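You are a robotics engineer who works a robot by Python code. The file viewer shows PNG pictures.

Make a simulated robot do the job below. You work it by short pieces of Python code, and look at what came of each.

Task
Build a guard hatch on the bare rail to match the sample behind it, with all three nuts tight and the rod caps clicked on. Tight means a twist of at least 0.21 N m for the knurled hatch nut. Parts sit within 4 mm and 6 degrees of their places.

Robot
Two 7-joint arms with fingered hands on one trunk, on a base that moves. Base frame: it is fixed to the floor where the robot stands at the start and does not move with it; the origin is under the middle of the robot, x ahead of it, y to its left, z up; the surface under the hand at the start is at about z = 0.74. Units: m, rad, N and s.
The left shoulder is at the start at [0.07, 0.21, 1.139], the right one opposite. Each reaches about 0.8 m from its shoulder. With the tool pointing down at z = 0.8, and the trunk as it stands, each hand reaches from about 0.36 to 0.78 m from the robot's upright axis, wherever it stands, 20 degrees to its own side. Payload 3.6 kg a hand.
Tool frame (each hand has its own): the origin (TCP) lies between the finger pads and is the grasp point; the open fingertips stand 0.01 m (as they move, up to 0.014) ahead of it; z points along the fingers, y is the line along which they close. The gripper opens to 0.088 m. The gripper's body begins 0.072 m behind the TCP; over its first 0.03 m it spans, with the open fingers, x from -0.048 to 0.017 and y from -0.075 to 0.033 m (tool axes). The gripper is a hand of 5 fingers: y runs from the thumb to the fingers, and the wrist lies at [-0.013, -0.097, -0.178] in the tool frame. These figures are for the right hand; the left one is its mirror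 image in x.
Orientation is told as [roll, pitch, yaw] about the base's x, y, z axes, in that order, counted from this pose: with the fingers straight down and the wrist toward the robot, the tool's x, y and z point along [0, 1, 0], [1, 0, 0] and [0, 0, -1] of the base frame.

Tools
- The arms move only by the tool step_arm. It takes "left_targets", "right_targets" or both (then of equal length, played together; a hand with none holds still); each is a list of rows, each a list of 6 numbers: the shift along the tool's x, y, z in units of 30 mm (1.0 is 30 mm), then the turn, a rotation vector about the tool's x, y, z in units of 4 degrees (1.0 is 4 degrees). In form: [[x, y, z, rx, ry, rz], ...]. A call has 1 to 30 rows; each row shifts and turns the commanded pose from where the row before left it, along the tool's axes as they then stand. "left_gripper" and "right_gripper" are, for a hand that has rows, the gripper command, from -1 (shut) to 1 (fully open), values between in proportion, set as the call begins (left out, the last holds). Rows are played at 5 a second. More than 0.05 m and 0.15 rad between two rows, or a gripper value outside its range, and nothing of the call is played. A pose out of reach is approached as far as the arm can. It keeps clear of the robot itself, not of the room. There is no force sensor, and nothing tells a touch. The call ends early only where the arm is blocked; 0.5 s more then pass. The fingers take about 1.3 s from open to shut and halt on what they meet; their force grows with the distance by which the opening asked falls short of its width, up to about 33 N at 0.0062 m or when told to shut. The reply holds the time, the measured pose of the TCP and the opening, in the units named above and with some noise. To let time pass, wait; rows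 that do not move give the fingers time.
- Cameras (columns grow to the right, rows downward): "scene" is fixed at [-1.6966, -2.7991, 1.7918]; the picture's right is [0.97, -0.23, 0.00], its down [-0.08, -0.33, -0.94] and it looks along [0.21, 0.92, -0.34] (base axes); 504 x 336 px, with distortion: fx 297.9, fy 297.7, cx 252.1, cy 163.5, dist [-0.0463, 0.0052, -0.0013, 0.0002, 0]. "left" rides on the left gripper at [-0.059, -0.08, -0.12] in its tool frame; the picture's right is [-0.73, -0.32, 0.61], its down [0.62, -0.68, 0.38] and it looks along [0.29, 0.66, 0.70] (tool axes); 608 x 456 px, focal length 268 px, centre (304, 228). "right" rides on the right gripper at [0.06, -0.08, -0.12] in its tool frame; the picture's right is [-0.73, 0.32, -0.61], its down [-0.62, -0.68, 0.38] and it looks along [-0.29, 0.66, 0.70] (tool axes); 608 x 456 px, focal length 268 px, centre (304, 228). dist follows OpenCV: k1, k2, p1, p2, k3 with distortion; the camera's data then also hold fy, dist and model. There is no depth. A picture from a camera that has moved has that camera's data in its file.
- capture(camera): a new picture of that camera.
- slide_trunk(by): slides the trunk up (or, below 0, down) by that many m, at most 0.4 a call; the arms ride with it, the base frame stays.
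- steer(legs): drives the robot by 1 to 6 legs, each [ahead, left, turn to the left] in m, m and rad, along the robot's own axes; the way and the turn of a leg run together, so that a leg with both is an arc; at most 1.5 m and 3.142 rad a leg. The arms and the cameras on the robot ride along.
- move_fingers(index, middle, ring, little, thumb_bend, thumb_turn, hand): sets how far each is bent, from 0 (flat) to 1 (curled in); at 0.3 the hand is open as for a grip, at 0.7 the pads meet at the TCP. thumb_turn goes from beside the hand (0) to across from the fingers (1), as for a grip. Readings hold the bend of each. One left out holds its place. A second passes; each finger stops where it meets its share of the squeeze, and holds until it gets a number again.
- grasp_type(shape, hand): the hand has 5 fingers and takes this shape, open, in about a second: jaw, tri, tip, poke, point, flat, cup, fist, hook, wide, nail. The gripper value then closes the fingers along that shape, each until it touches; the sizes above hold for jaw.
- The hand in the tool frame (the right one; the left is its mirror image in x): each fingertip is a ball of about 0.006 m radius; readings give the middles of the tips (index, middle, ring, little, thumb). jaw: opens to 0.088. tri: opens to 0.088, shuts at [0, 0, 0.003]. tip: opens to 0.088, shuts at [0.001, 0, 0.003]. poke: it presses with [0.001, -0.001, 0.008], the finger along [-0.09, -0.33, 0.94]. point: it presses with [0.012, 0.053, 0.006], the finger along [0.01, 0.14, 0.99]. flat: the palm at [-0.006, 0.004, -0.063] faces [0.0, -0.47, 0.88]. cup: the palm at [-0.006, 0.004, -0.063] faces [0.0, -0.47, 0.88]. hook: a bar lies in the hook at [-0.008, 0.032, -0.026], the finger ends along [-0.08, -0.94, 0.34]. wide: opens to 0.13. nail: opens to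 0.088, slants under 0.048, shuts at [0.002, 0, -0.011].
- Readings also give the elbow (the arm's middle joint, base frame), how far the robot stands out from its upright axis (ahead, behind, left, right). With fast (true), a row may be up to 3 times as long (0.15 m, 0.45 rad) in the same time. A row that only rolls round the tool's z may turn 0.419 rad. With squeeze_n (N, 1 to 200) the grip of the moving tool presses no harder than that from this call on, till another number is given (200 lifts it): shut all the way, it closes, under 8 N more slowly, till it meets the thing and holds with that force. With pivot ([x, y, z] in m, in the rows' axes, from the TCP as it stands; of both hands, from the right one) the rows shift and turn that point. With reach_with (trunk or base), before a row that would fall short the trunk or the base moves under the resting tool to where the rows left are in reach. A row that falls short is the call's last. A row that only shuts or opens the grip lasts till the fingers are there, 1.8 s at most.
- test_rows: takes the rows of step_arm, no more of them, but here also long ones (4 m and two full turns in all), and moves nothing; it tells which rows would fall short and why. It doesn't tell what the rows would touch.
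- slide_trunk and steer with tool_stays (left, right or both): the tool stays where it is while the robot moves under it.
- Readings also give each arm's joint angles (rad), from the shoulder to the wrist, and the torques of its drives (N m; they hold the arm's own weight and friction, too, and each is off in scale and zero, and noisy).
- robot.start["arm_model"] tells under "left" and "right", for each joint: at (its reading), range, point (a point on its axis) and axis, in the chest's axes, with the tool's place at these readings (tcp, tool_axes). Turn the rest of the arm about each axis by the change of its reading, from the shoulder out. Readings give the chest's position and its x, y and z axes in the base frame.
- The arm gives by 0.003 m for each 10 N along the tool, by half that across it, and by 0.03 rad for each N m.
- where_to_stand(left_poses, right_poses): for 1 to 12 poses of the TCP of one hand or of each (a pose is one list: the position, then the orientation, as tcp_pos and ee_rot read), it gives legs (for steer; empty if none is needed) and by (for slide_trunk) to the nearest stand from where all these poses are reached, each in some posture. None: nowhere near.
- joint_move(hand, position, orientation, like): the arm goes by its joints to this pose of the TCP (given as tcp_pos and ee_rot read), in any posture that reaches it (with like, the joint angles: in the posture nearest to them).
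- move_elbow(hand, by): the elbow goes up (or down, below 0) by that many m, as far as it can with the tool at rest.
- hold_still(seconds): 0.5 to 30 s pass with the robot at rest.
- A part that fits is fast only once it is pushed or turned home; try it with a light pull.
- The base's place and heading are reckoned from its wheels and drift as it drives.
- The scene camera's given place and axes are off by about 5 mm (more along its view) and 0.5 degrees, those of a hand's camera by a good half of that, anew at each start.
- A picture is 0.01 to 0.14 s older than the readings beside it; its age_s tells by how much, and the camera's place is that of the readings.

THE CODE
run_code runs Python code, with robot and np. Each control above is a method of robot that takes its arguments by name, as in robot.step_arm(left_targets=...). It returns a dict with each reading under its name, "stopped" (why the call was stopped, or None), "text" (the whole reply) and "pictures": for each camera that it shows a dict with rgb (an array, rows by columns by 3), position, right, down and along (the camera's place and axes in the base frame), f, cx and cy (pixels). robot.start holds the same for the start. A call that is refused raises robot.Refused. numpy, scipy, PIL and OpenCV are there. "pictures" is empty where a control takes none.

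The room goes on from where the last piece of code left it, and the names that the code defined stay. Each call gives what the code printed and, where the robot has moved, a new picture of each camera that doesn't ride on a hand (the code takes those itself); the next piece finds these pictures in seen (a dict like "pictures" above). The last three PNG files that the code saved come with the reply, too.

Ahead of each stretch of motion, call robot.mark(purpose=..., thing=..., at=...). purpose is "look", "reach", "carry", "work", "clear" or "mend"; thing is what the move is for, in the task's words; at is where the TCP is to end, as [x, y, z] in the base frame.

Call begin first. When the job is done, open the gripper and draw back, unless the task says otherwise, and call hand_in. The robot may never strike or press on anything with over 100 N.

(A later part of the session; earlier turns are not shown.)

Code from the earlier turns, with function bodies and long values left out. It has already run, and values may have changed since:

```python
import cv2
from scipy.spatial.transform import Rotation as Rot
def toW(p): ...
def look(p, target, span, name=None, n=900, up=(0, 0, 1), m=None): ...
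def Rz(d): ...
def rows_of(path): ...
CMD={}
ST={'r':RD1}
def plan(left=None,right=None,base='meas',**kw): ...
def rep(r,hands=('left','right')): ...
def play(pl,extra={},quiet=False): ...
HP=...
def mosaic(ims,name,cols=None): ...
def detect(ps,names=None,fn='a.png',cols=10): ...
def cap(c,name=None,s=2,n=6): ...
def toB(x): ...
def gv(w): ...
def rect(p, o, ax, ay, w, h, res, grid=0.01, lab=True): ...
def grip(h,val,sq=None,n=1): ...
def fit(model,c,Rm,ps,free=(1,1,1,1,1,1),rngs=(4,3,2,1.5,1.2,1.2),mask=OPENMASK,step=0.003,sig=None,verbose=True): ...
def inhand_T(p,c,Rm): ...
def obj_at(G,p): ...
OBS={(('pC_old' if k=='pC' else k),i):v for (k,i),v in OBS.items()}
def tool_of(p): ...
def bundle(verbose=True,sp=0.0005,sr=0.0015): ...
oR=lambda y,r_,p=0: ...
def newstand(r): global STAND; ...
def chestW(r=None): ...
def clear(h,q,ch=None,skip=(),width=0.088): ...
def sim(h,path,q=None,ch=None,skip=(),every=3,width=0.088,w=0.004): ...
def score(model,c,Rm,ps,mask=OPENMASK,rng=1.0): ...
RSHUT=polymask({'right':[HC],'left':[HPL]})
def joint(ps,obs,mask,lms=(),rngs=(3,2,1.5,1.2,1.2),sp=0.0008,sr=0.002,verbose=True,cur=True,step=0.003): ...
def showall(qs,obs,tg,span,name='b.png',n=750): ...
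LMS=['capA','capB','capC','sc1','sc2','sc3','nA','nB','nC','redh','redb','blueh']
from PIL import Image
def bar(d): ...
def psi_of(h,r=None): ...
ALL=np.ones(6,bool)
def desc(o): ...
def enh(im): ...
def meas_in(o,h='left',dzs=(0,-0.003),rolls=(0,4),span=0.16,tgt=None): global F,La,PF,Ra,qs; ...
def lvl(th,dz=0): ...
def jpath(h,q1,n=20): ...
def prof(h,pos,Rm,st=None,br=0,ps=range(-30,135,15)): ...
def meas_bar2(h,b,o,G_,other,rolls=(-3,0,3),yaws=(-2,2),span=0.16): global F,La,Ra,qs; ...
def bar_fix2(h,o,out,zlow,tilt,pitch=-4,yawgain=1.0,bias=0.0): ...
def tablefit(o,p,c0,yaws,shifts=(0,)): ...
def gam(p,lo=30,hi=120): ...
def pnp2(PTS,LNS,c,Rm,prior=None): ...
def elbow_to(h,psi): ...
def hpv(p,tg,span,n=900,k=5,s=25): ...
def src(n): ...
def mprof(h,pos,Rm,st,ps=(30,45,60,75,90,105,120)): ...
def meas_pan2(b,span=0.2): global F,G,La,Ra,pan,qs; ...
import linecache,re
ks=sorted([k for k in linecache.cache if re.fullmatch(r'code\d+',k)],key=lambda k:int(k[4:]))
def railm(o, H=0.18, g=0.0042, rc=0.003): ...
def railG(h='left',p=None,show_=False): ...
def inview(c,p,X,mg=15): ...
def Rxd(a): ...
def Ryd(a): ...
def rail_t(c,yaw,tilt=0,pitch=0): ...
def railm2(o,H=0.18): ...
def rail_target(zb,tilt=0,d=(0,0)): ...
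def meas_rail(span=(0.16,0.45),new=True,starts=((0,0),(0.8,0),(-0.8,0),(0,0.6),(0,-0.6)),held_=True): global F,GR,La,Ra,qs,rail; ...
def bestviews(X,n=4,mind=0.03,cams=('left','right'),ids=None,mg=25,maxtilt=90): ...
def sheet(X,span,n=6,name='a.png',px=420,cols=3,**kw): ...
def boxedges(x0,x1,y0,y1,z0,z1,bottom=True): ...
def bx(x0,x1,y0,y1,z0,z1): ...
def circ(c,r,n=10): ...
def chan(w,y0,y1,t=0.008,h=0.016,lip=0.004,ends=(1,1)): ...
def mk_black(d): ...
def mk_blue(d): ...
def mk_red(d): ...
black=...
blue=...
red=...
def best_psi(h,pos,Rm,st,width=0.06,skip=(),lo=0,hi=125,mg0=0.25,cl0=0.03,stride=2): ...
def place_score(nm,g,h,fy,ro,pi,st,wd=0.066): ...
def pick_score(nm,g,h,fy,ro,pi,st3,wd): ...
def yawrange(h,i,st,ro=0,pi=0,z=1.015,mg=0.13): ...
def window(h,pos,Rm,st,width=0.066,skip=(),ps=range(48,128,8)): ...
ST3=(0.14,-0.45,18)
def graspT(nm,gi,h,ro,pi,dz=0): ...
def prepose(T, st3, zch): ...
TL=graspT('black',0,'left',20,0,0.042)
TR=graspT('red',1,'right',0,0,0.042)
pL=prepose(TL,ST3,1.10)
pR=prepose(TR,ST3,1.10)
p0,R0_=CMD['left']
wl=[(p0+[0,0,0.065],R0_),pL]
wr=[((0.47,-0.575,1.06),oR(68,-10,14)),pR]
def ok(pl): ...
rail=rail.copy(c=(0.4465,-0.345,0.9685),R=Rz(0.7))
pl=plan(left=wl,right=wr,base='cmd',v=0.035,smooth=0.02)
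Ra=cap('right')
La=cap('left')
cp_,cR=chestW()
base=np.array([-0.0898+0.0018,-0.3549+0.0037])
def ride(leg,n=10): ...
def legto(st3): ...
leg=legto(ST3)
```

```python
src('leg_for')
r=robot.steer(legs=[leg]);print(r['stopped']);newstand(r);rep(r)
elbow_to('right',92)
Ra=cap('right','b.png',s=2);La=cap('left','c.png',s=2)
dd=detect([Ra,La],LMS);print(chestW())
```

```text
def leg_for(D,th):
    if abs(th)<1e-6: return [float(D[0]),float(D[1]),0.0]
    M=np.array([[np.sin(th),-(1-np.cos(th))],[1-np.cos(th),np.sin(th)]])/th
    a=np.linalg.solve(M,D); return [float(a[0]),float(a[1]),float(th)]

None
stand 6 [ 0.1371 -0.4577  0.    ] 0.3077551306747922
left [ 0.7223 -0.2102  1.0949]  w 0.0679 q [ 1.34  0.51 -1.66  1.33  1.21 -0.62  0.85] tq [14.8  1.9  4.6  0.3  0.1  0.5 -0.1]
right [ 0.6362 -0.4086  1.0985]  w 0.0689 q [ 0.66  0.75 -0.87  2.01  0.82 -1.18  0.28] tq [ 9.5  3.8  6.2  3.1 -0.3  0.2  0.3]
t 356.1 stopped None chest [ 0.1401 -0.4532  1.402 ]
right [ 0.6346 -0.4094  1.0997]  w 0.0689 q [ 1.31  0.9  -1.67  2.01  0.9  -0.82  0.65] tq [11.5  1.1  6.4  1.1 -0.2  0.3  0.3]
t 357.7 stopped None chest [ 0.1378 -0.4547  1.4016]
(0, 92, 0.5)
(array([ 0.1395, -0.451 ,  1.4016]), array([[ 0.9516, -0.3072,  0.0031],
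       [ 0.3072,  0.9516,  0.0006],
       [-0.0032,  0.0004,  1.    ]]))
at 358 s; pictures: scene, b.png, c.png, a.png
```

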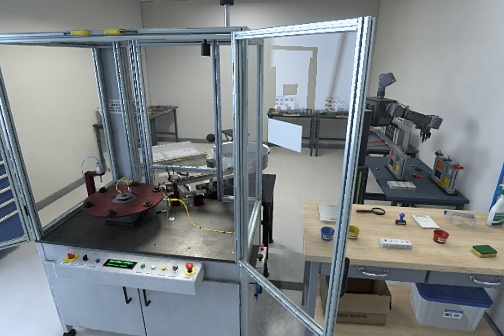

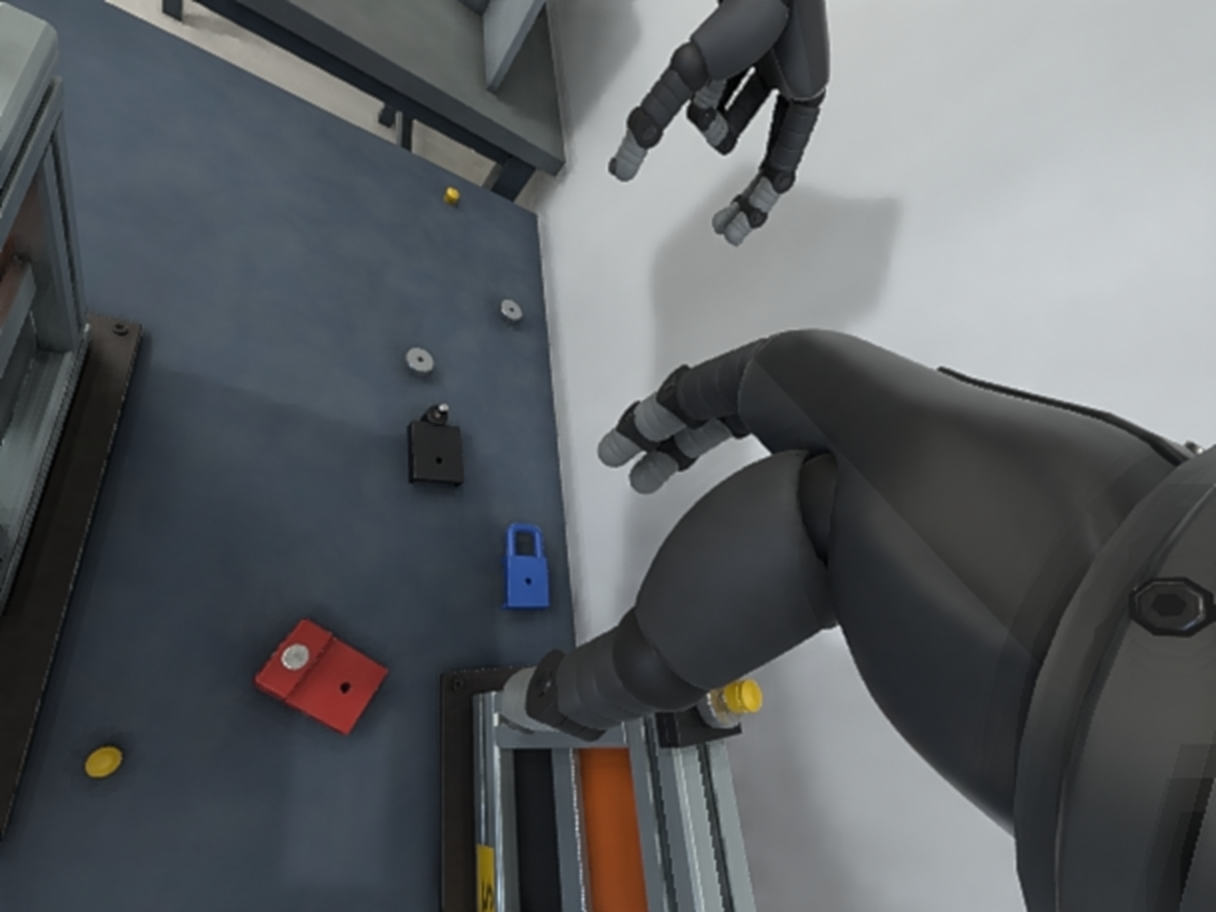

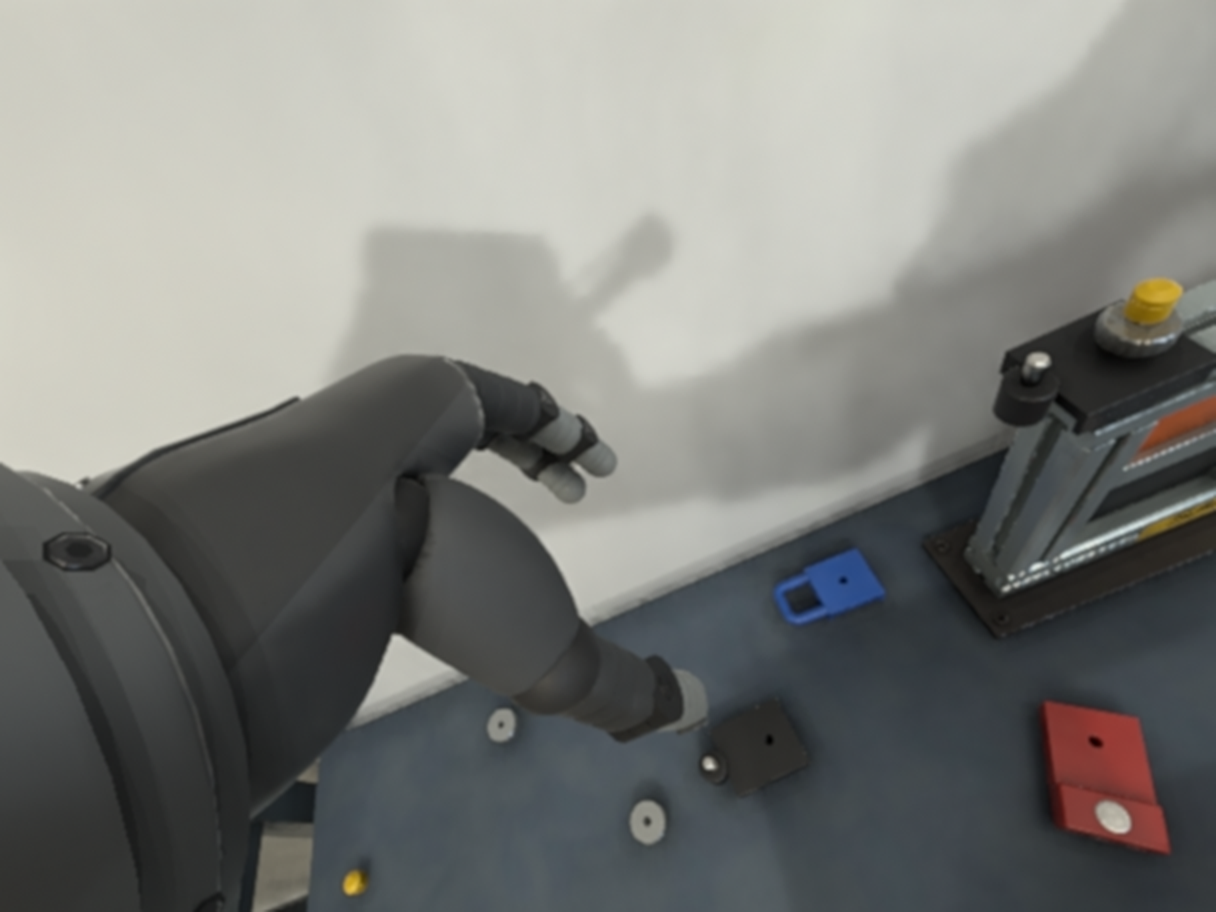

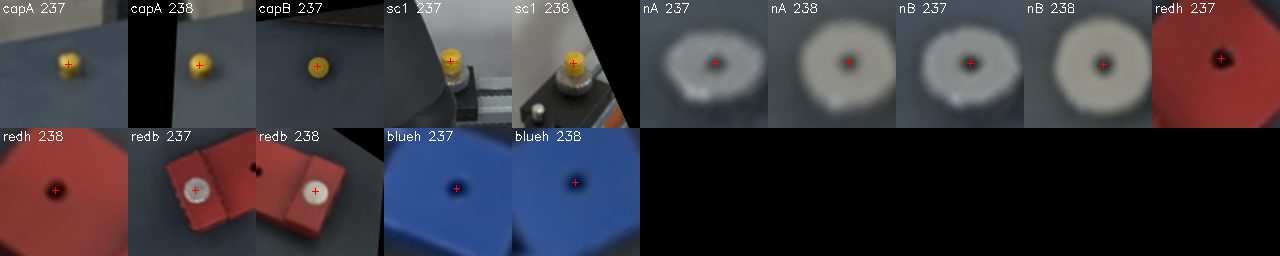

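```python
OBS.update(dd);bundle()
cp_,cR=chestW();dz=1.10-cp_[2]
for h in('left','right'): print(h,clear(h,np.array(ST['r'][h+'_joint angles']),(cp_+[0,0,dz],cR),width=0.068)[:3],psi_of(h))
robot.mark(purpose='reach',thing='black hinge and red block',at=toB(graspT('black',0,'left',20,0)[0]))
r=robot.slide_trunk(by=float(dz));CMD.clear();rep(r)
Ra=cap('right','b.png',s=2);La=cap('left','c.png',s=2)
def scene(tg=(0.5,-0.35,0.95),span=0.8,name='a.png',n=12):
    S=toW(robot.capture(camera='scene')['pictures']['scene']);S['cam']='scene'
    S['rgb']=np.mean([robot.capture(camera='scene')['pictures']['scene']['rgb'] for i in range(n)],0).astype(np.uint8)
    look(S,tg,span,name);return S
S=scene()
```

```text
left [ 2.2 -3.5 -2.2 -0.9  0.5  3.7] +- [0.7 0.6 0.6 1.  1.  0.9]
right [ 0.7  2.5  3.7  0.1 -4.7 -1.9] +- [0.5 0.6 0.6 0.8 0.9 0.9]
stand 0 [-0.8 -5.6  0.  -0.   0.1  5.3]
stand 2 [-0.5 -0.6 -0.1  0.   0.2 -1.5]
stand 3 [ 1.2  1.6 -0.1  0.2  0.2  0.1]
stand 4 [ 2.1  0.9  0.   0.1 -0.   0.2]
stand 5 [ 1.8  3.7 -0.  -0.  -0.   0.1]
stand 6 [-0.8  4.   0.1  0.  -0.3  3.2]
rms px 0.09951459786067468 E std [0.2 0.2 0.3 1.  0.9 0.8]
bad []
left [(0.033, 'hatch', 'fore'), (0.058, 'rod1', 'fore'), (0.094, 'table', 'kn')] (0, 92, 0.79)
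right [(0.042, 'hatch', 'cam'), (0.076, 'rod3', 'cam'), (0.079, 'sample', 'kn')] (0, 92, 0.5)
left [ 0.7164 -0.209   0.7964]  w 0.0679 q [ 1.34  0.51 -1.66  1.34  1.21 -0.62  0.85] tq [14.6  1.9  4.8  0.   0.1  0.6 -0.2]
right [ 0.6331 -0.4084  0.7967]  w 0.0689 q [ 1.31  0.9  -1.67  2.01  0.91 -0.82  0.64] tq [11.7  1.8  7.   1.2 -0.2  0.2  0.2]
t 361.7 stopped None chest [ 0.1365 -0.4561  1.1002]
at 362 s; pictures: scene, b.png, c.png, a.png
```

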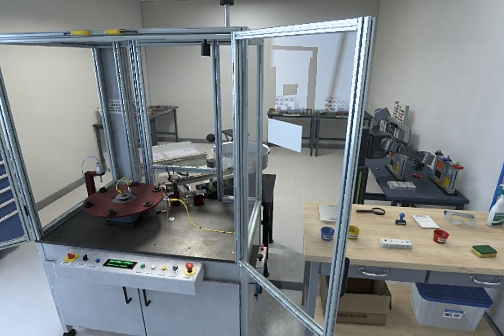

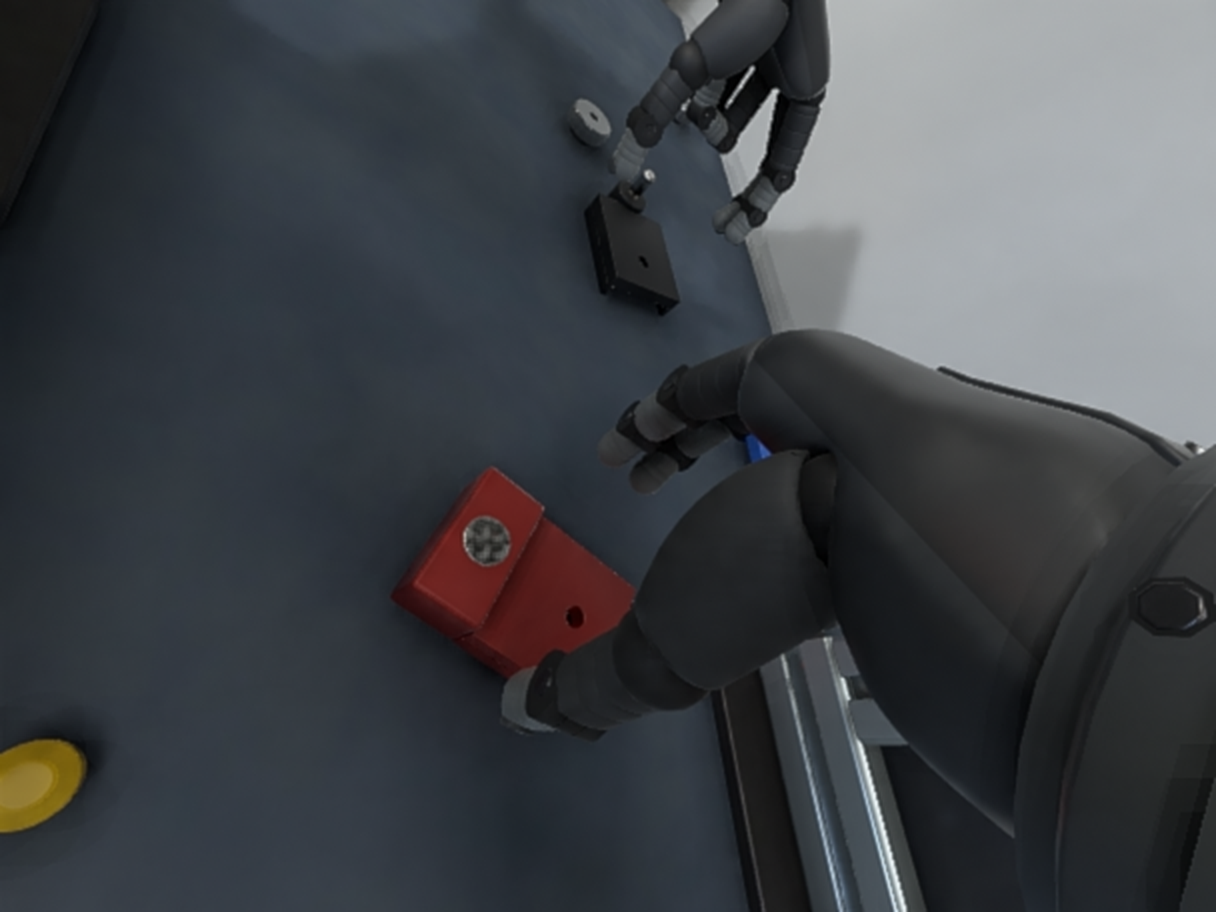

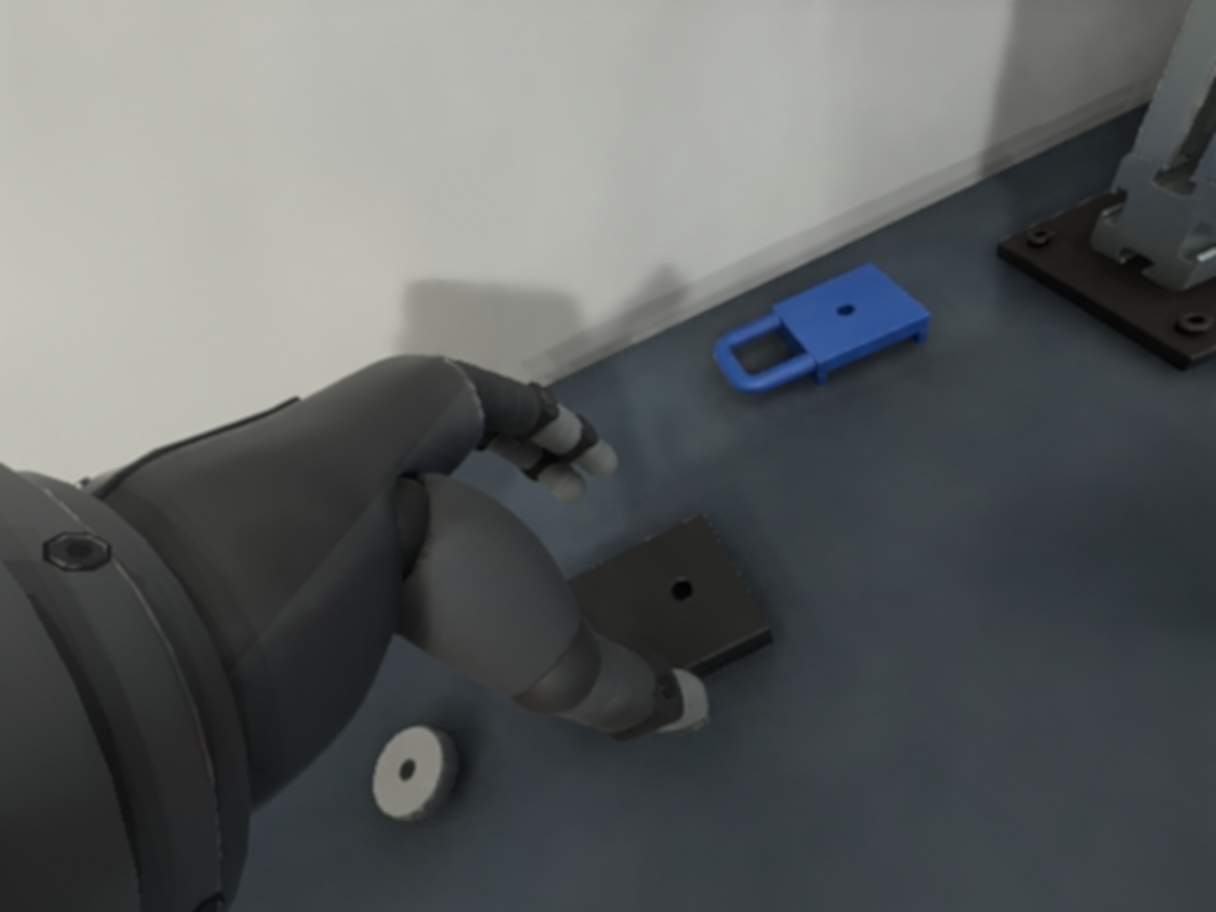

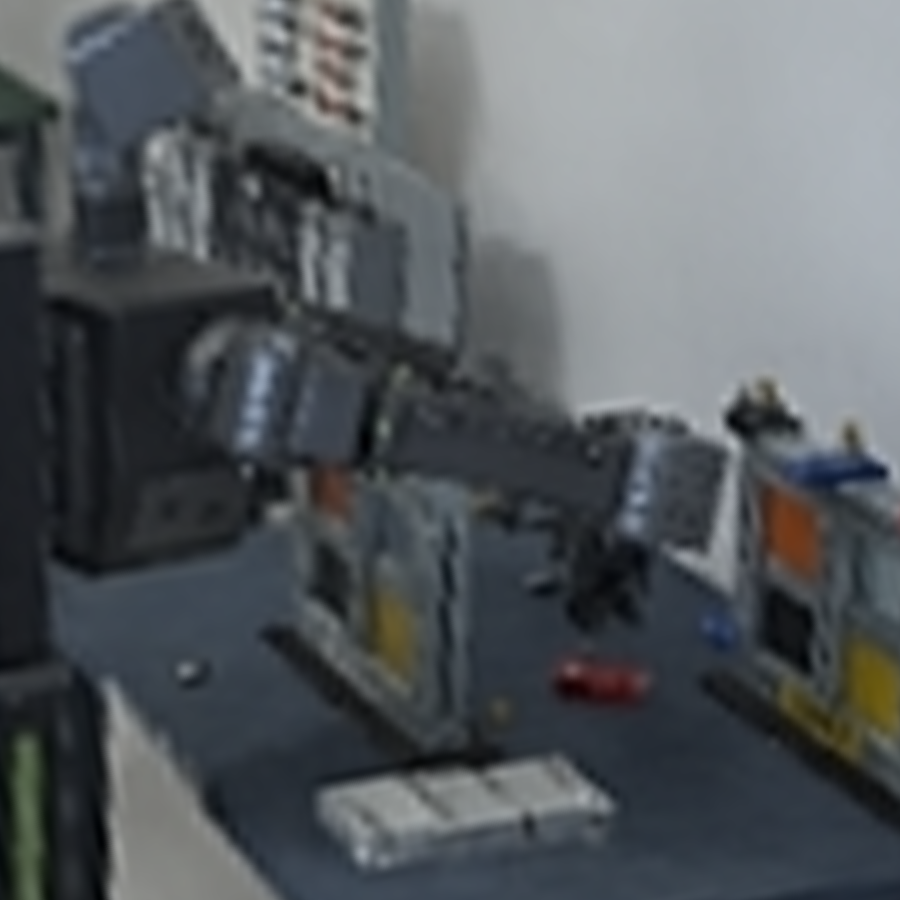

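```python
LMS=[k for k in LMS if k not in('redh','redb')]
qs,F=joint([Ra,La],[black.copy(dsig=None,free=(1,1,0,0,0,1),c=[*black.c[:2],0.7565]),red.copy(dsig=None,free=(1,1,0,0,0,1),c=[*red.c[:2],0.7565]),blue.copy(dsig=None,free=(1,1,0,0,0,1),c=[*blue.c[:2],0.7565])],RSHUT,LMS,sp=0.0012)
for o in (black,red,blue): o.c,o.R=F[o.name].c,F[o.name].R;o.dsig=None
ims=[]
for q,o in ((qs[0],red),(qs[1],black)):
    showall([q],[o],o.c,0.14,n=600,name='b.png');ims.append(np.array(Image.open('b.png')))
mosaic(ims,'b.png',2)
tl=tool_of(qs[1]);print(tl[0],tool_of(La)[0],tool_of(qs[0])[0],tool_of(Ra)[0])
im=rect(qs[0],tl[0]+[0,0.033,0],(1,0,0),(0,0,1),(-0.06,0.06),(-0.06,0.08),0.00015,grid=0.01);Image.fromarray(im).save('a.png')
print([(tl[1]@np.array(x)).round(4) for x in ST['r']['left_fingertips']])
```

```text
E mm/mrad [[-0.1, -1.1, -0.9, 0.7, 0.4, -0.8], [-0.8, -0.9, 0.8, -0.5, -1.0, 0.1]] lm [(0, 'nB'), (1, 'blueh')]
  black [ 0.7218 -0.2212  0.7565] rpy [0.   0.   3.99] dims [ 24.8 -19.7  39.4  47.7] n [176, 71]
  red [ 0.653  -0.4172  0.7565] rpy [   0.      0.   -123.17] dims [ 24.5  20.3 -29.9 -53.5   5.3] n [169, 0]
  blue [ 0.8138 -0.3347  0.7565] rpy [  0.     0.   -90.89] dims [24.8 22.3] n [0, 114]
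[ 0.7178 -0.2084  0.7966] [ 0.7164 -0.209   0.7964] [ 0.6323 -0.4076  0.7978] [ 0.6331 -0.4084  0.7967]
[array([ 0.0401, -0.005 , -0.0008]), array([ 0.0386,  0.0085, -0.0062]), array([-0.0081,  0.0353,  0.0379]), array([-0.0107,  0.0451,  0.0382]), array([-0.0392, -0.0041, -0.0027])]
at 362 s; pictures: b.png, a.png
```

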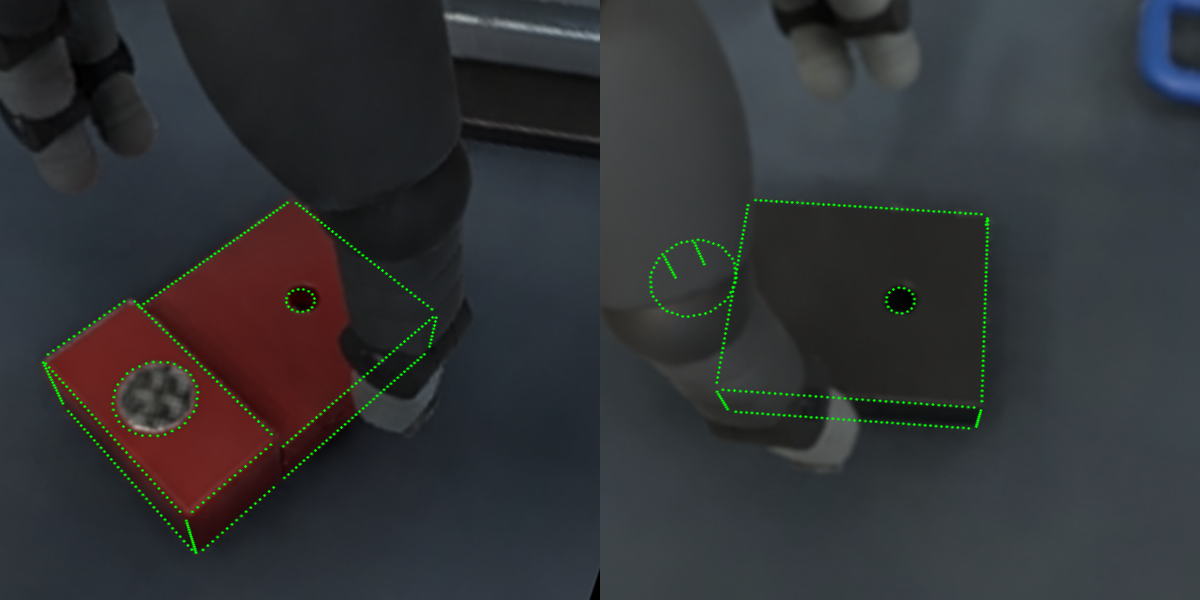

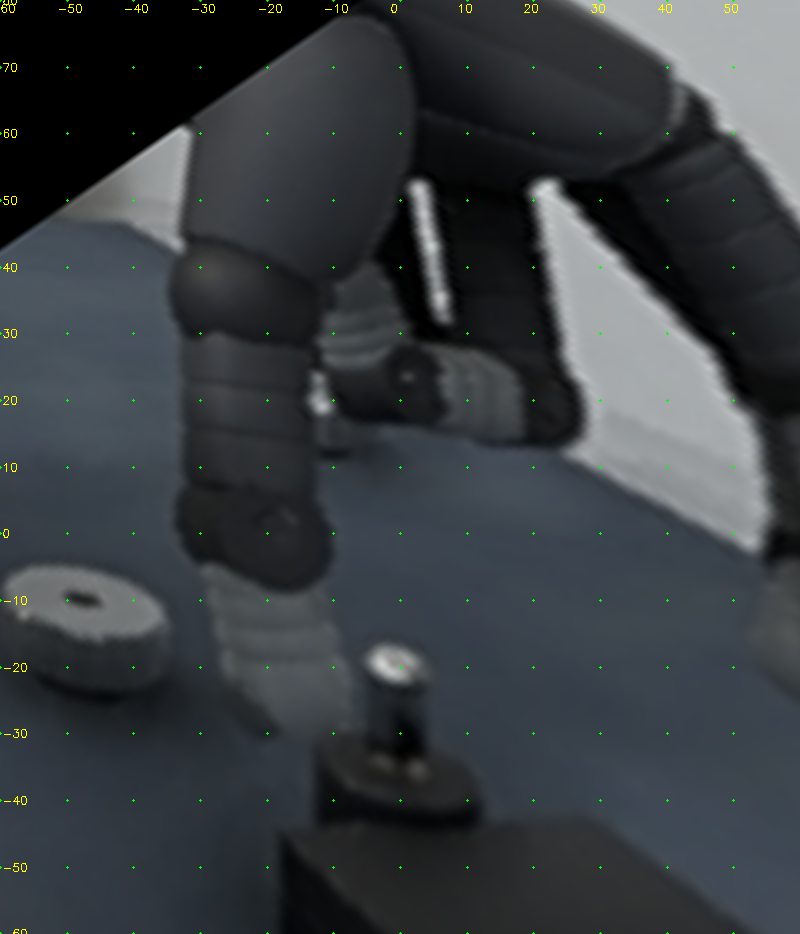

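```python
robot.mark(purpose='reach',thing='black hinge and red block',at=toB(graspT('black',0,'left',20,0)[0]))
r=robot.move_fingers(ring=0.1,little=0.1,hand='left');print(r['left_fingertips'],r['left_bend'])
r=robot.move_fingers(ring=0.1,little=0.1,hand='right');print(r['right_fingertips'],r['right_bend']);rep(r)
Ra=cap('right','b.png',s=2);La=cap('left','c.png',s=2)
TL=graspT('black',0,'left',20,0);TR=graspT('red',1,'right',0,0);print(TL[0],TR[0])
pl=plan(left=[(TL[0]+[0,0,0.018],TL[1],0.018),(TL[0],TL[1],0.009)],right=[(TR[0]+[0,0,0.018],TR[1],0.018),(TR[0],TR[1],0.009)],smooth=0.004);print(ok(pl),len(pl['left']))
sim('left',pl['left'],every=0,width=0.068);sim('right',pl['right'],every=0,width=0.068)
```

```text
[[-0.0072, 0.0396, 0.0034], [0.0074, 0.0391, 0.0039], [0.0228, 0.0205, -0.0121], [0.0328, 0.0153, -0.0223], [-0.0002, -0.0394, 0.0029]] [0.4, 0.4, 0.64, 0.71, 0.39, 0.99]
[[0.0067, 0.039, 0.0027], [-0.0071, 0.0392, 0.0043], [-0.0257, 0.0513, -0.0059], [-0.0369, 0.039, -0.0178], [-0.0002, -0.0405, 0.0028]] [0.4, 0.4, 0.31, 0.45, 0.38, 0.99]
left [ 0.7176 -0.2071  0.7948]  w 0.0643 q [ 1.34  0.51 -1.66  1.33  1.21 -0.62  0.85] tq [14.2  1.6  4.6  0.1  0.1  0.6 -0.1]
right [ 0.6316 -0.4078  0.797 ]  w 0.0642 q [ 1.31  0.9  -1.67  2.01  0.9  -0.81  0.64] tq [11.   1.8  6.7  1.2 -0.3  0.2  0.2]
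t 365.5 stopped None chest [ 0.1364 -0.4561  1.1001]
[ 0.7206 -0.2053  0.7525] [ 0.6345 -0.4051  0.7525]
True 6
worst [((0.03, 'fore', 4), 'hatch'), ((0.051, 'kn', 5), 'table'), ((0.053, 'fore', 4), 'rod1'), ((0.112, 'fing', 2), 'wall')]
worst [((0.045, 'cam', 0), 'hatch'), ((0.058, 'th', 5), 'table'), ((0.074, 'kn', 3), 'sample'), ((0.078, 'cam', 0), 'rod3')]
at 365 s; pictures: scene, b.png, c.png
```

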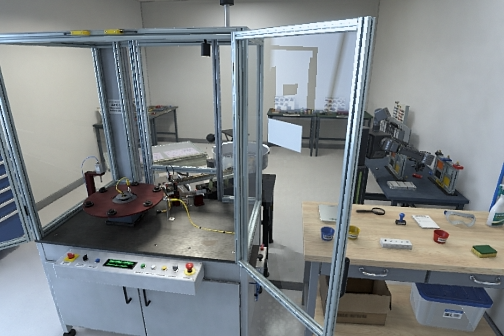

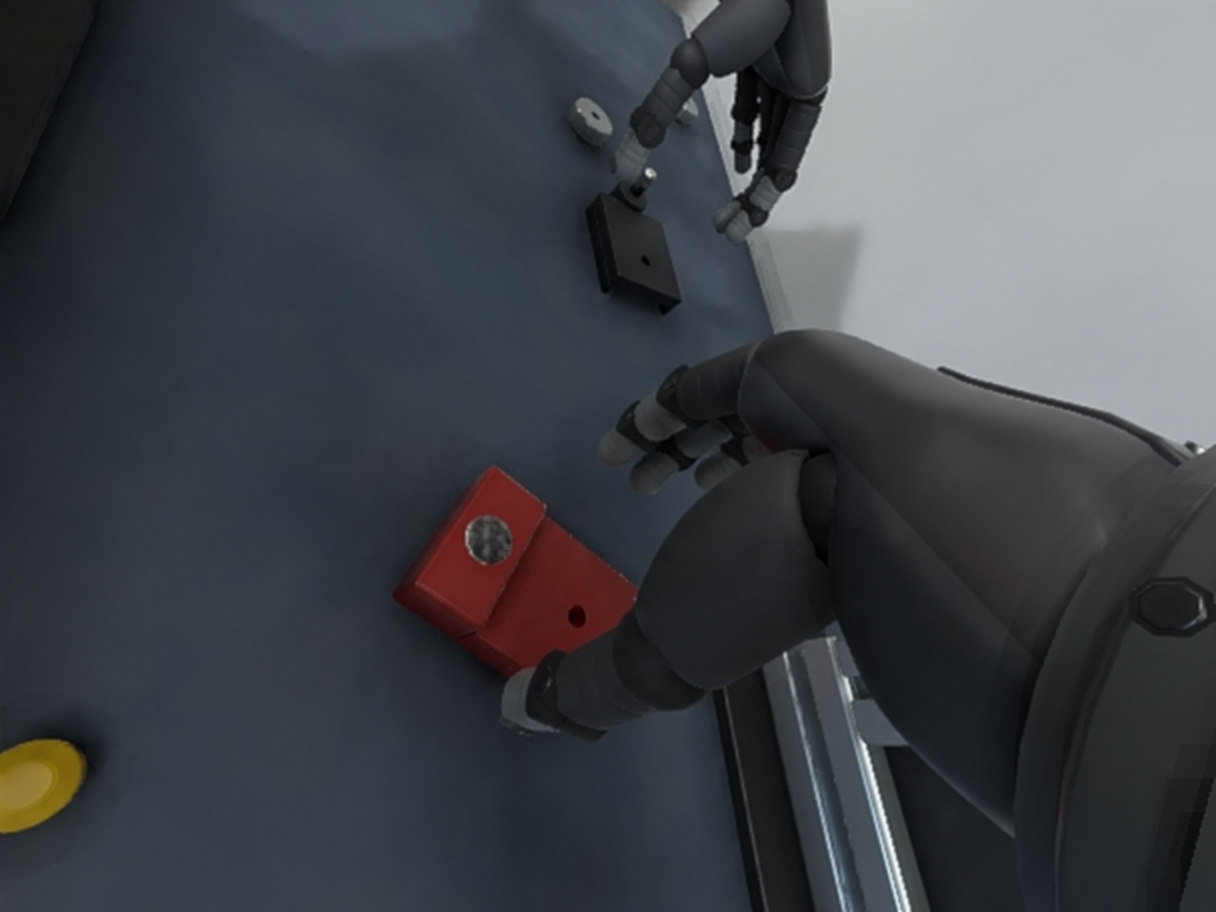

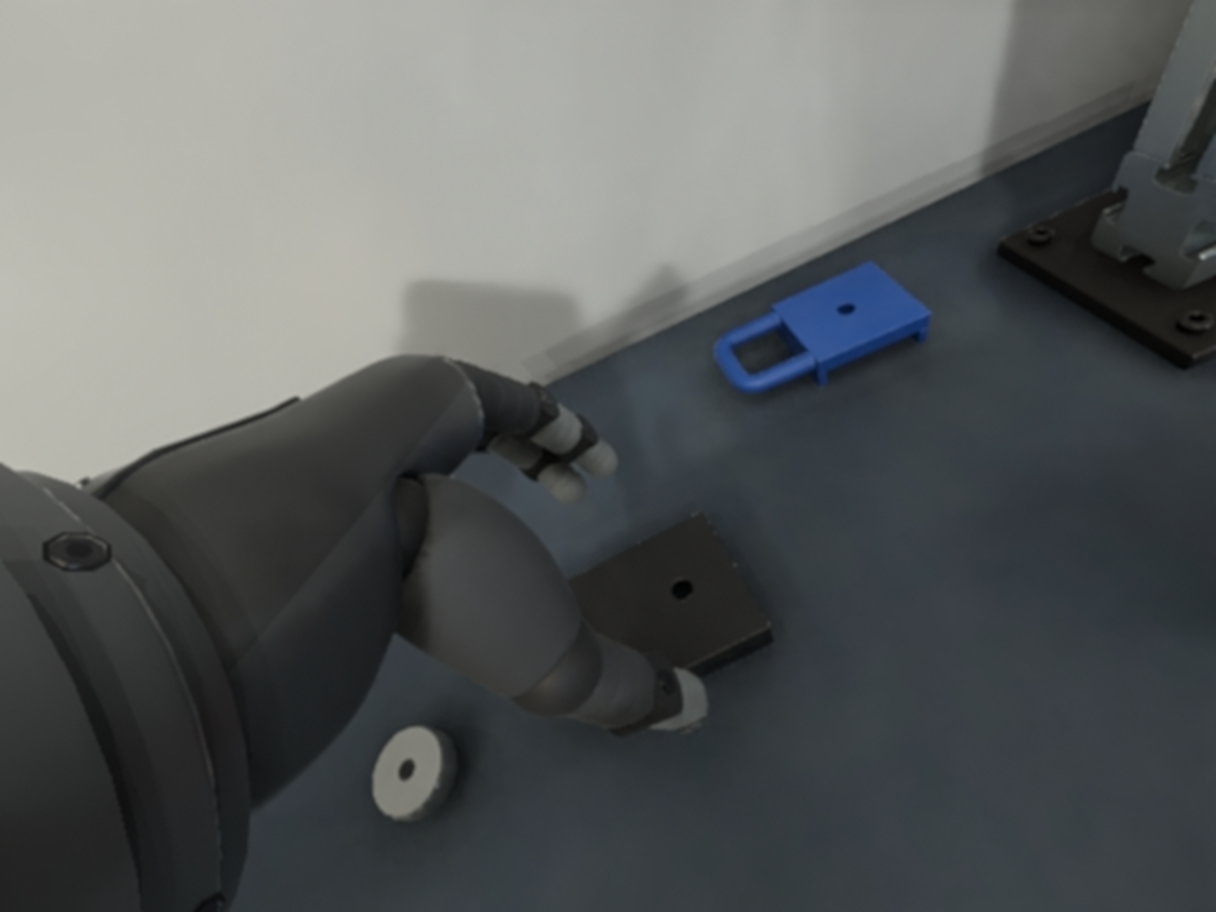

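```python
print(r['text'])
```

```text
time_s: 365.5
left_tcp_pos: [0.5925, -0.4614, 0.7947]
left_ee_rot: [-0.347, -0.001, -0.304]
left_width: 0.0643
left_shape: fingers
left_bend: [0.4, 0.4, 0.1, 0.13, 0.42, 0.98]
left_fingertips: [[-0.0072, 0.0396, 0.0034], [0.0074, 0.0391, 0.0039], [0.0263, 0.0721, -0.0106], [0.0404, 0.0569, -0.0234], [-0.0002, -0.0394, 0.0029]]
left_joint angles: [1.342, 0.511, -1.662, 1.333, 1.213, -0.623, 0.848]
left_joint torques: [14.24, 1.62, 4.55, 0.14, 0.09, 0.64, -0.08]
left_elbow: [0.323, -0.1569, 1.0321]
right_tcp_pos: [0.4399, -0.6142, 0.7967]
right_ee_rot: [-0.003, -0.002, 0.633]
right_width: 0.0642
right_shape: fingers
right_bend: [0.4, 0.4, 0.31, 0.45, 0.38, 0.99]
right_fingertips: [[0.0067, 0.039, 0.0027], [-0.0071, 0.0392, 0.0043], [-0.0257, 0.0513, -0.0059], [-0.0369, 0.039, -0.0178], [-0.0002, -0.0405, 0.0028]]
right_joint angles: [1.309, 0.895, -1.669, 2.009, 0.904, -0.813, 0.644]
right_joint torques: [10.96, 1.78, 6.71, 1.22, -0.31, 0.17, 0.25]
right_elbow: [0.209, -0.9189, 1.0416]
trunk travel left (down, up): [-0.637, 0.303]
robot x, y, heading: [-0.0386, -0.4762, -0.064]
stands out: [0.717, 0.267, 0.404, 0.497]
chest position: [-0.0386, -0.4745, 1.1001]
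chest axes: [[0.9982, -0.0596, -0.0032], [0.0596, 0.9982, 0.0004], [0.0032, -0.0006, 1.0]]
at 365 s; pictures: none, as the robot has not moved
```

```python
r=play(pl);print(r['left_bend'],r['right_bend'],r['left_fingertips'],r['right_fingertips'])
Ra=cap('right');La=cap('left')
qs,F=joint([Ra,La],[black.copy(free=(0,)*6),red.copy(free=(0,)*6)],RSHUT,LMS,sp=0.0015,verbose=False)
for q,o in ((qs[0],red),(qs[1],black)):
    t=tool_of(q);print(o.name,'tcp in part',(o.R.T@(t[0]-o.c)).round(4))
mosaic([look(Ra,red.c,0.14,n=600)['rgb'],look(La,black.c,0.14,n=600)['rgb'],look(Ra,black.c+[0,0.02,0.02],0.14,n=600)['rgb']],'a.png',3)
```

```text
left [ 0.7192 -0.2056  0.7529]  err mm [-1.5 -0.4  0.4] deg [ 0.1  -0.1   0.13] w 0.0643 q [ 1.26  0.47 -1.66  1.23  1.21 -0.55  0.79] tq [13.3  1.3  4.1 -0.1  0.1  0.6 -0.1]
right [ 0.6348 -0.4064  0.7514]  err mm [ 0.2 -1.3 -1.1] deg [-0.04 -0.1  -0.13] w 0.0641 q [ 1.21  0.85 -1.68  1.92  0.8  -0.75  0.68] tq [10.8  1.4  6.6  1.3 -0.3  0.2  0.3]
t 367.0 stopped None chest [ 0.1363 -0.4561  1.1002]
[0.4, 0.4, 0.1, 0.11, 0.41, 0.98] [0.4, 0.4, 0.1, 0.1, 0.37, 0.98] [[-0.0072, 0.0396, 0.0034], [0.0071, 0.0392, 0.0028], [0.0263, 0.0721, -0.0106], [0.0414, 0.0581, -0.0244], [-0.0002, -0.0394, 0.0029]] [[0.0067, 0.039, 0.0027], [-0.0071, 0.0392, 0.0043], [-0.0262, 0.0731, -0.0114], [-0.0412, 0.0591, -0.0244], [-0.0002, -0.0405, 0.0028]]
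red tcp in part [ 0.0003 -0.0215 -0.004 ]
black tcp in part [-0.0008  0.0153 -0.0013]
at 367 s; pictures: scene, a.png
```

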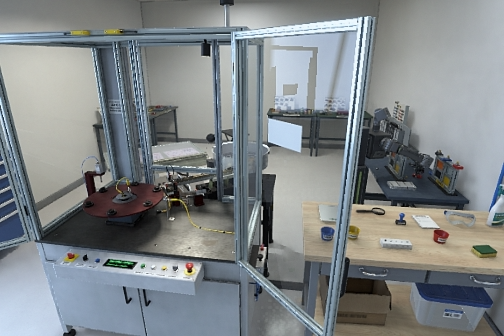

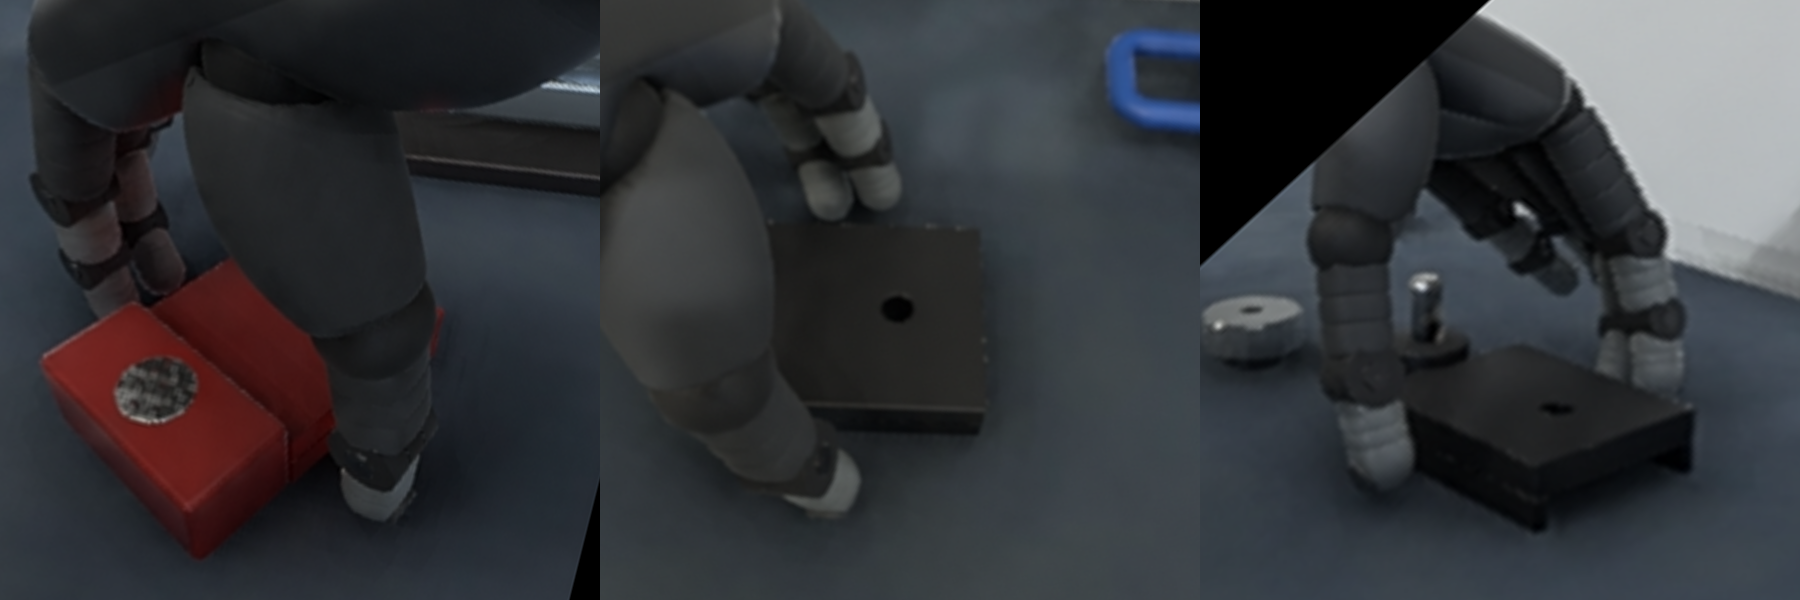

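```python
r=robot.move_fingers(index=0.525,middle=0.525,thumb_bend=0.525,hand='left');print(r['left_fingertips'],r['left_bend'],r['left_width'])
r=robot.move_fingers(index=0.525,middle=0.525,thumb_bend=0.525,hand='right');print(r['right_fingertips'],r['right_bend'],r['right_width'],r['left_fingertips'],r['left_bend']);rep(r)
def inhand_fit(h,o,G0=None,p=None,starts=((0,0,0),),verbose=True):
    p=p or cap(h,n=4);c,Rm=obj_at(G0,p) if G0 is not None else (o.c,o.R);best=[]
    for rv in starts:
        c1,R1=fit(o.model(),c,Rm@Rot.from_rotvec(np.radians(rv)).as_matrix(),[p],mask=RSHUT,rngs=(5,4,3,2,1.5,1.2,1.2),verbose=False)[:2];best.append((score(o.model(),c1,R1,[p],mask=RSHUT),c1,R1))
    best.sort(key=lambda x:-x[0]);c,Rm=best[0][1:];G_=inhand_T(p,c,Rm)
    if verbose: print(o.name,'tcp in part',(-G_[1].T@G_[0]).round(4),'world',c.round(4),Rot.from_matrix(Rm).as_euler('xyz',degrees=True).round(1),[round(b[0]) for b in best])
    return G_,o.copy(c=c,R=Rm,free=ALL),p
GK,bk,La=inhand_fit('left',black);GD,rd,Ra=inhand_fit('right',red)
ims=[]
for q,o in ((Ra,rd),(La,bk)):
    showall([q],[o],o.c,0.14,n=600,name='b.png');ims.append(np.array(Image.open('b.png')))
mosaic(ims+[look(Ra,black.c+[0,0.02,0.02],0.14,n=600)['rgb']],'b.png',3)
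```

```text
[[-0.0046, 0.0264, 0.0031], [0.0086, 0.027, 0.0031], [0.0263, 0.0721, -0.0106], [0.0406, 0.0595, -0.0237], [-0.0056, -0.0322, 0.0039]] [0.52, 0.51, 0.1, 0.11, 0.52, 0.96] 0.042
[[0.0049, 0.0241, 0.003], [-0.0108, 0.0233, 0.0028], [-0.0262, 0.0731, -0.0114], [-0.0412, 0.0591, -0.0244], [0.0041, -0.0338, 0.0042]] [0.54, 0.55, 0.1, 0.1, 0.55, 0.97] 0.0423 [[-0.0046, 0.0264, 0.0031], [0.0086, 0.027, 0.0031], [0.0263, 0.0721, -0.0106], [0.0406, 0.0595, -0.0237], [-0.0056, -0.0322, 0.0039]] [0.52, 0.51, 0.1, 0.11, 0.46, 0.96]
left [ 0.7229 -0.2066  0.7538]  err mm [ 2.2 -1.3  1.3] deg [ 0.1  -0.33  0.11] w 0.042 q [ 1.26  0.47 -1.66  1.23  1.2  -0.55  0.79] tq [12.5  1.7  3.2  0.3  0.1 -0.  -0.1]
right [ 0.6348 -0.4064  0.7513]  err mm [ 0.2 -1.3 -1.2] deg [-0.03 -0.1  -0.13] w 0.0423 q [ 1.21  0.85 -1.68  1.92  0.8  -0.75  0.68] tq [11.7  1.8  6.7  1.8 -0.3  0.2  0.2]
t 369.5 stopped None chest [ 0.1363 -0.4562  1.1002]
black tcp in part [0.0003 0.0169 0.002 ] world [ 0.7252 -0.2233  0.7519] [-0.5 -2.4  8.6] [43]
red tcp in part [ 0.0012 -0.0222 -0.0006] world [ 0.6536 -0.418   0.7532] [   3.3    1.9 -124.6] [38]
at 370 s; pictures: scene, b.png
```

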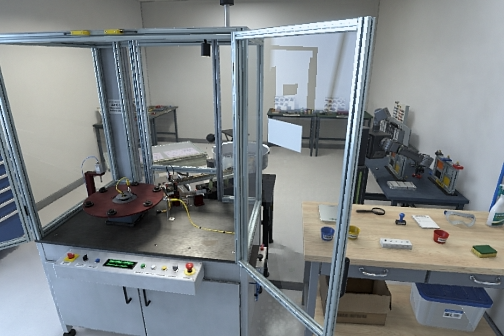

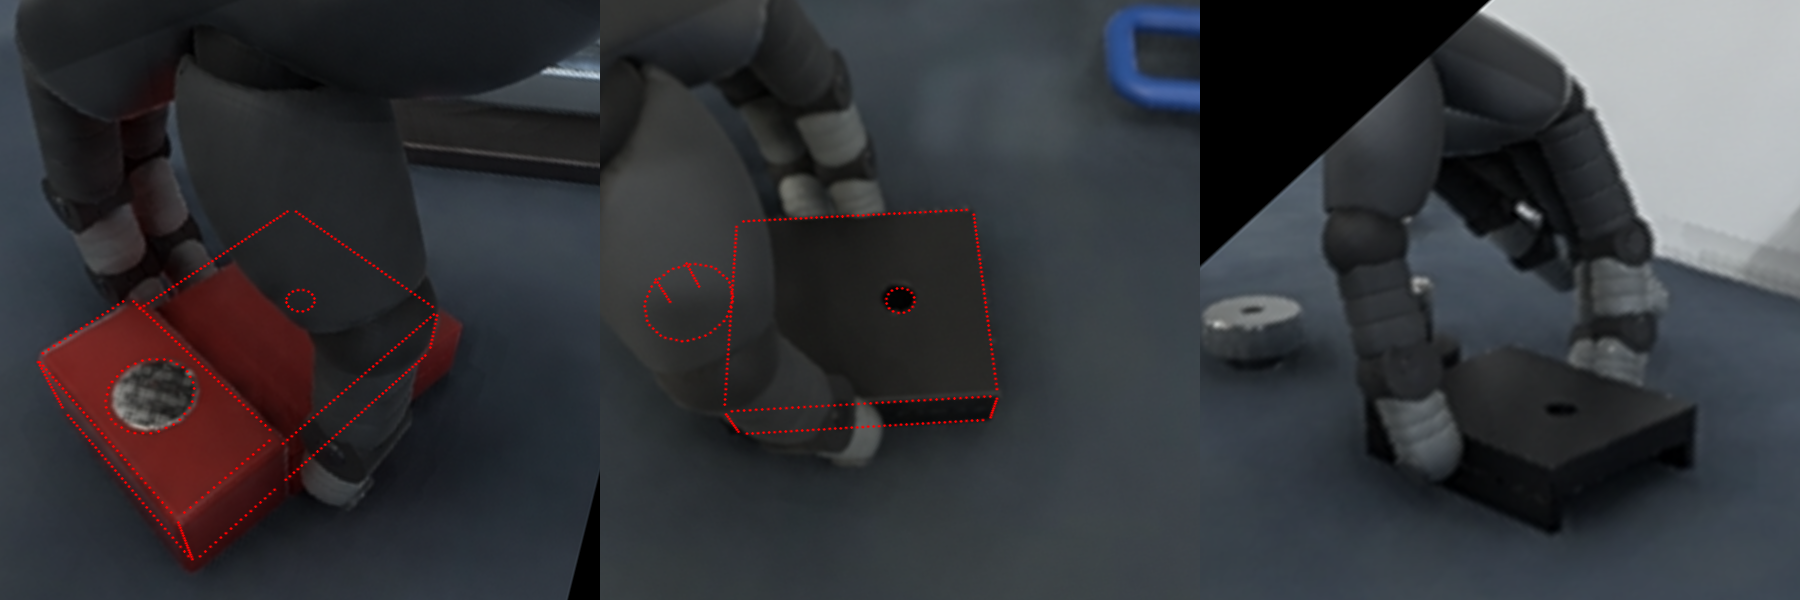

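```python
def about_tcp_fit(h,o,p,rots,c0=None,R0=None,verbose=True):
    t=tool_of(p)[0];best=[];c0=o.c if c0 is None else c0;R0=o.R if R0 is None else R0
    for rv in rots:
        Q=Rot.from_rotvec(np.radians(rv)).as_matrix()
        c1,R1=fit(o.model(),t+Q@(c0-t),Q@R0,[p],mask=FMASK,rngs=(5,4,3,2,1.5,1.2,1.2),verbose=False,step=0.002)[:2];best.append((score(o.model(),c1,R1,[p],mask=FMASK),c1,R1))
    best.sort(key=lambda x:-x[0]);c,Rm=best[0][1:];G_=inhand_T(p,c,Rm)
    if verbose: print(o.name,'tcp in part',(-G_[1].T@G_[0]).round(4),'world',c.round(4),Rot.from_matrix(Rm).as_euler('xyz',degrees=True).round(1),[round(b[0]) for b in best])
    return G_,o.copy(c=c,R=Rm,free=ALL)
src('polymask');print(HP)
im=np.asarray(Ra['rgb']).copy();im=cv2.resize(im,None,fx=2,fy=2,interpolation=cv2.INTER_CUBIC)
uu,vv=np.meshgrid(np.arange(0,608,4),np.arange(0,456,4));uv=np.stack([uu.ravel(),vv.ravel()],1).astype(float);m=RSHUT(Ra,uv,None)
for x in uv[m]: cv2.circle(im,tuple((x*2).astype(int)),1,(0,255,0),-1)
Image.fromarray(im).save('a.png')
im=cv2.resize(np.asarray(La['rgb']).copy(),None,fx=2,fy=2,interpolation=cv2.INTER_CUBIC);m=RSHUT(La,uv,None)
for x in uv[m]: cv2.circle(im,tuple((x*2).astype(int)),1,(0,255,0),-1)
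Image.fromarray(im).save('b.png')
```

```text
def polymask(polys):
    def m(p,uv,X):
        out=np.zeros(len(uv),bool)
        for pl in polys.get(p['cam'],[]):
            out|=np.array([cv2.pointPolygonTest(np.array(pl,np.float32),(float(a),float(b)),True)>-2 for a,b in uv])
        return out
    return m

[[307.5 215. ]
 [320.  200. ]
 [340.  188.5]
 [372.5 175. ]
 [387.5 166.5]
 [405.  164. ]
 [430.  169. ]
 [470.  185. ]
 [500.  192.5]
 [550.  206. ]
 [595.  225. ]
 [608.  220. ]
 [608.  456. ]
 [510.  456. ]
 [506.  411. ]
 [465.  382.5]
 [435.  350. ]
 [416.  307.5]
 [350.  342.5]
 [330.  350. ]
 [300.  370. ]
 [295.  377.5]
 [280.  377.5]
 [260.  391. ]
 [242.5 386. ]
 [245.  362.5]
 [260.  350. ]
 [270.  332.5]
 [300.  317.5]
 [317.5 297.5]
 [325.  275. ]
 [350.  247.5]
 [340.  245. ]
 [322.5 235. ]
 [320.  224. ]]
at 370 s; pictures: a.png, b.png
```

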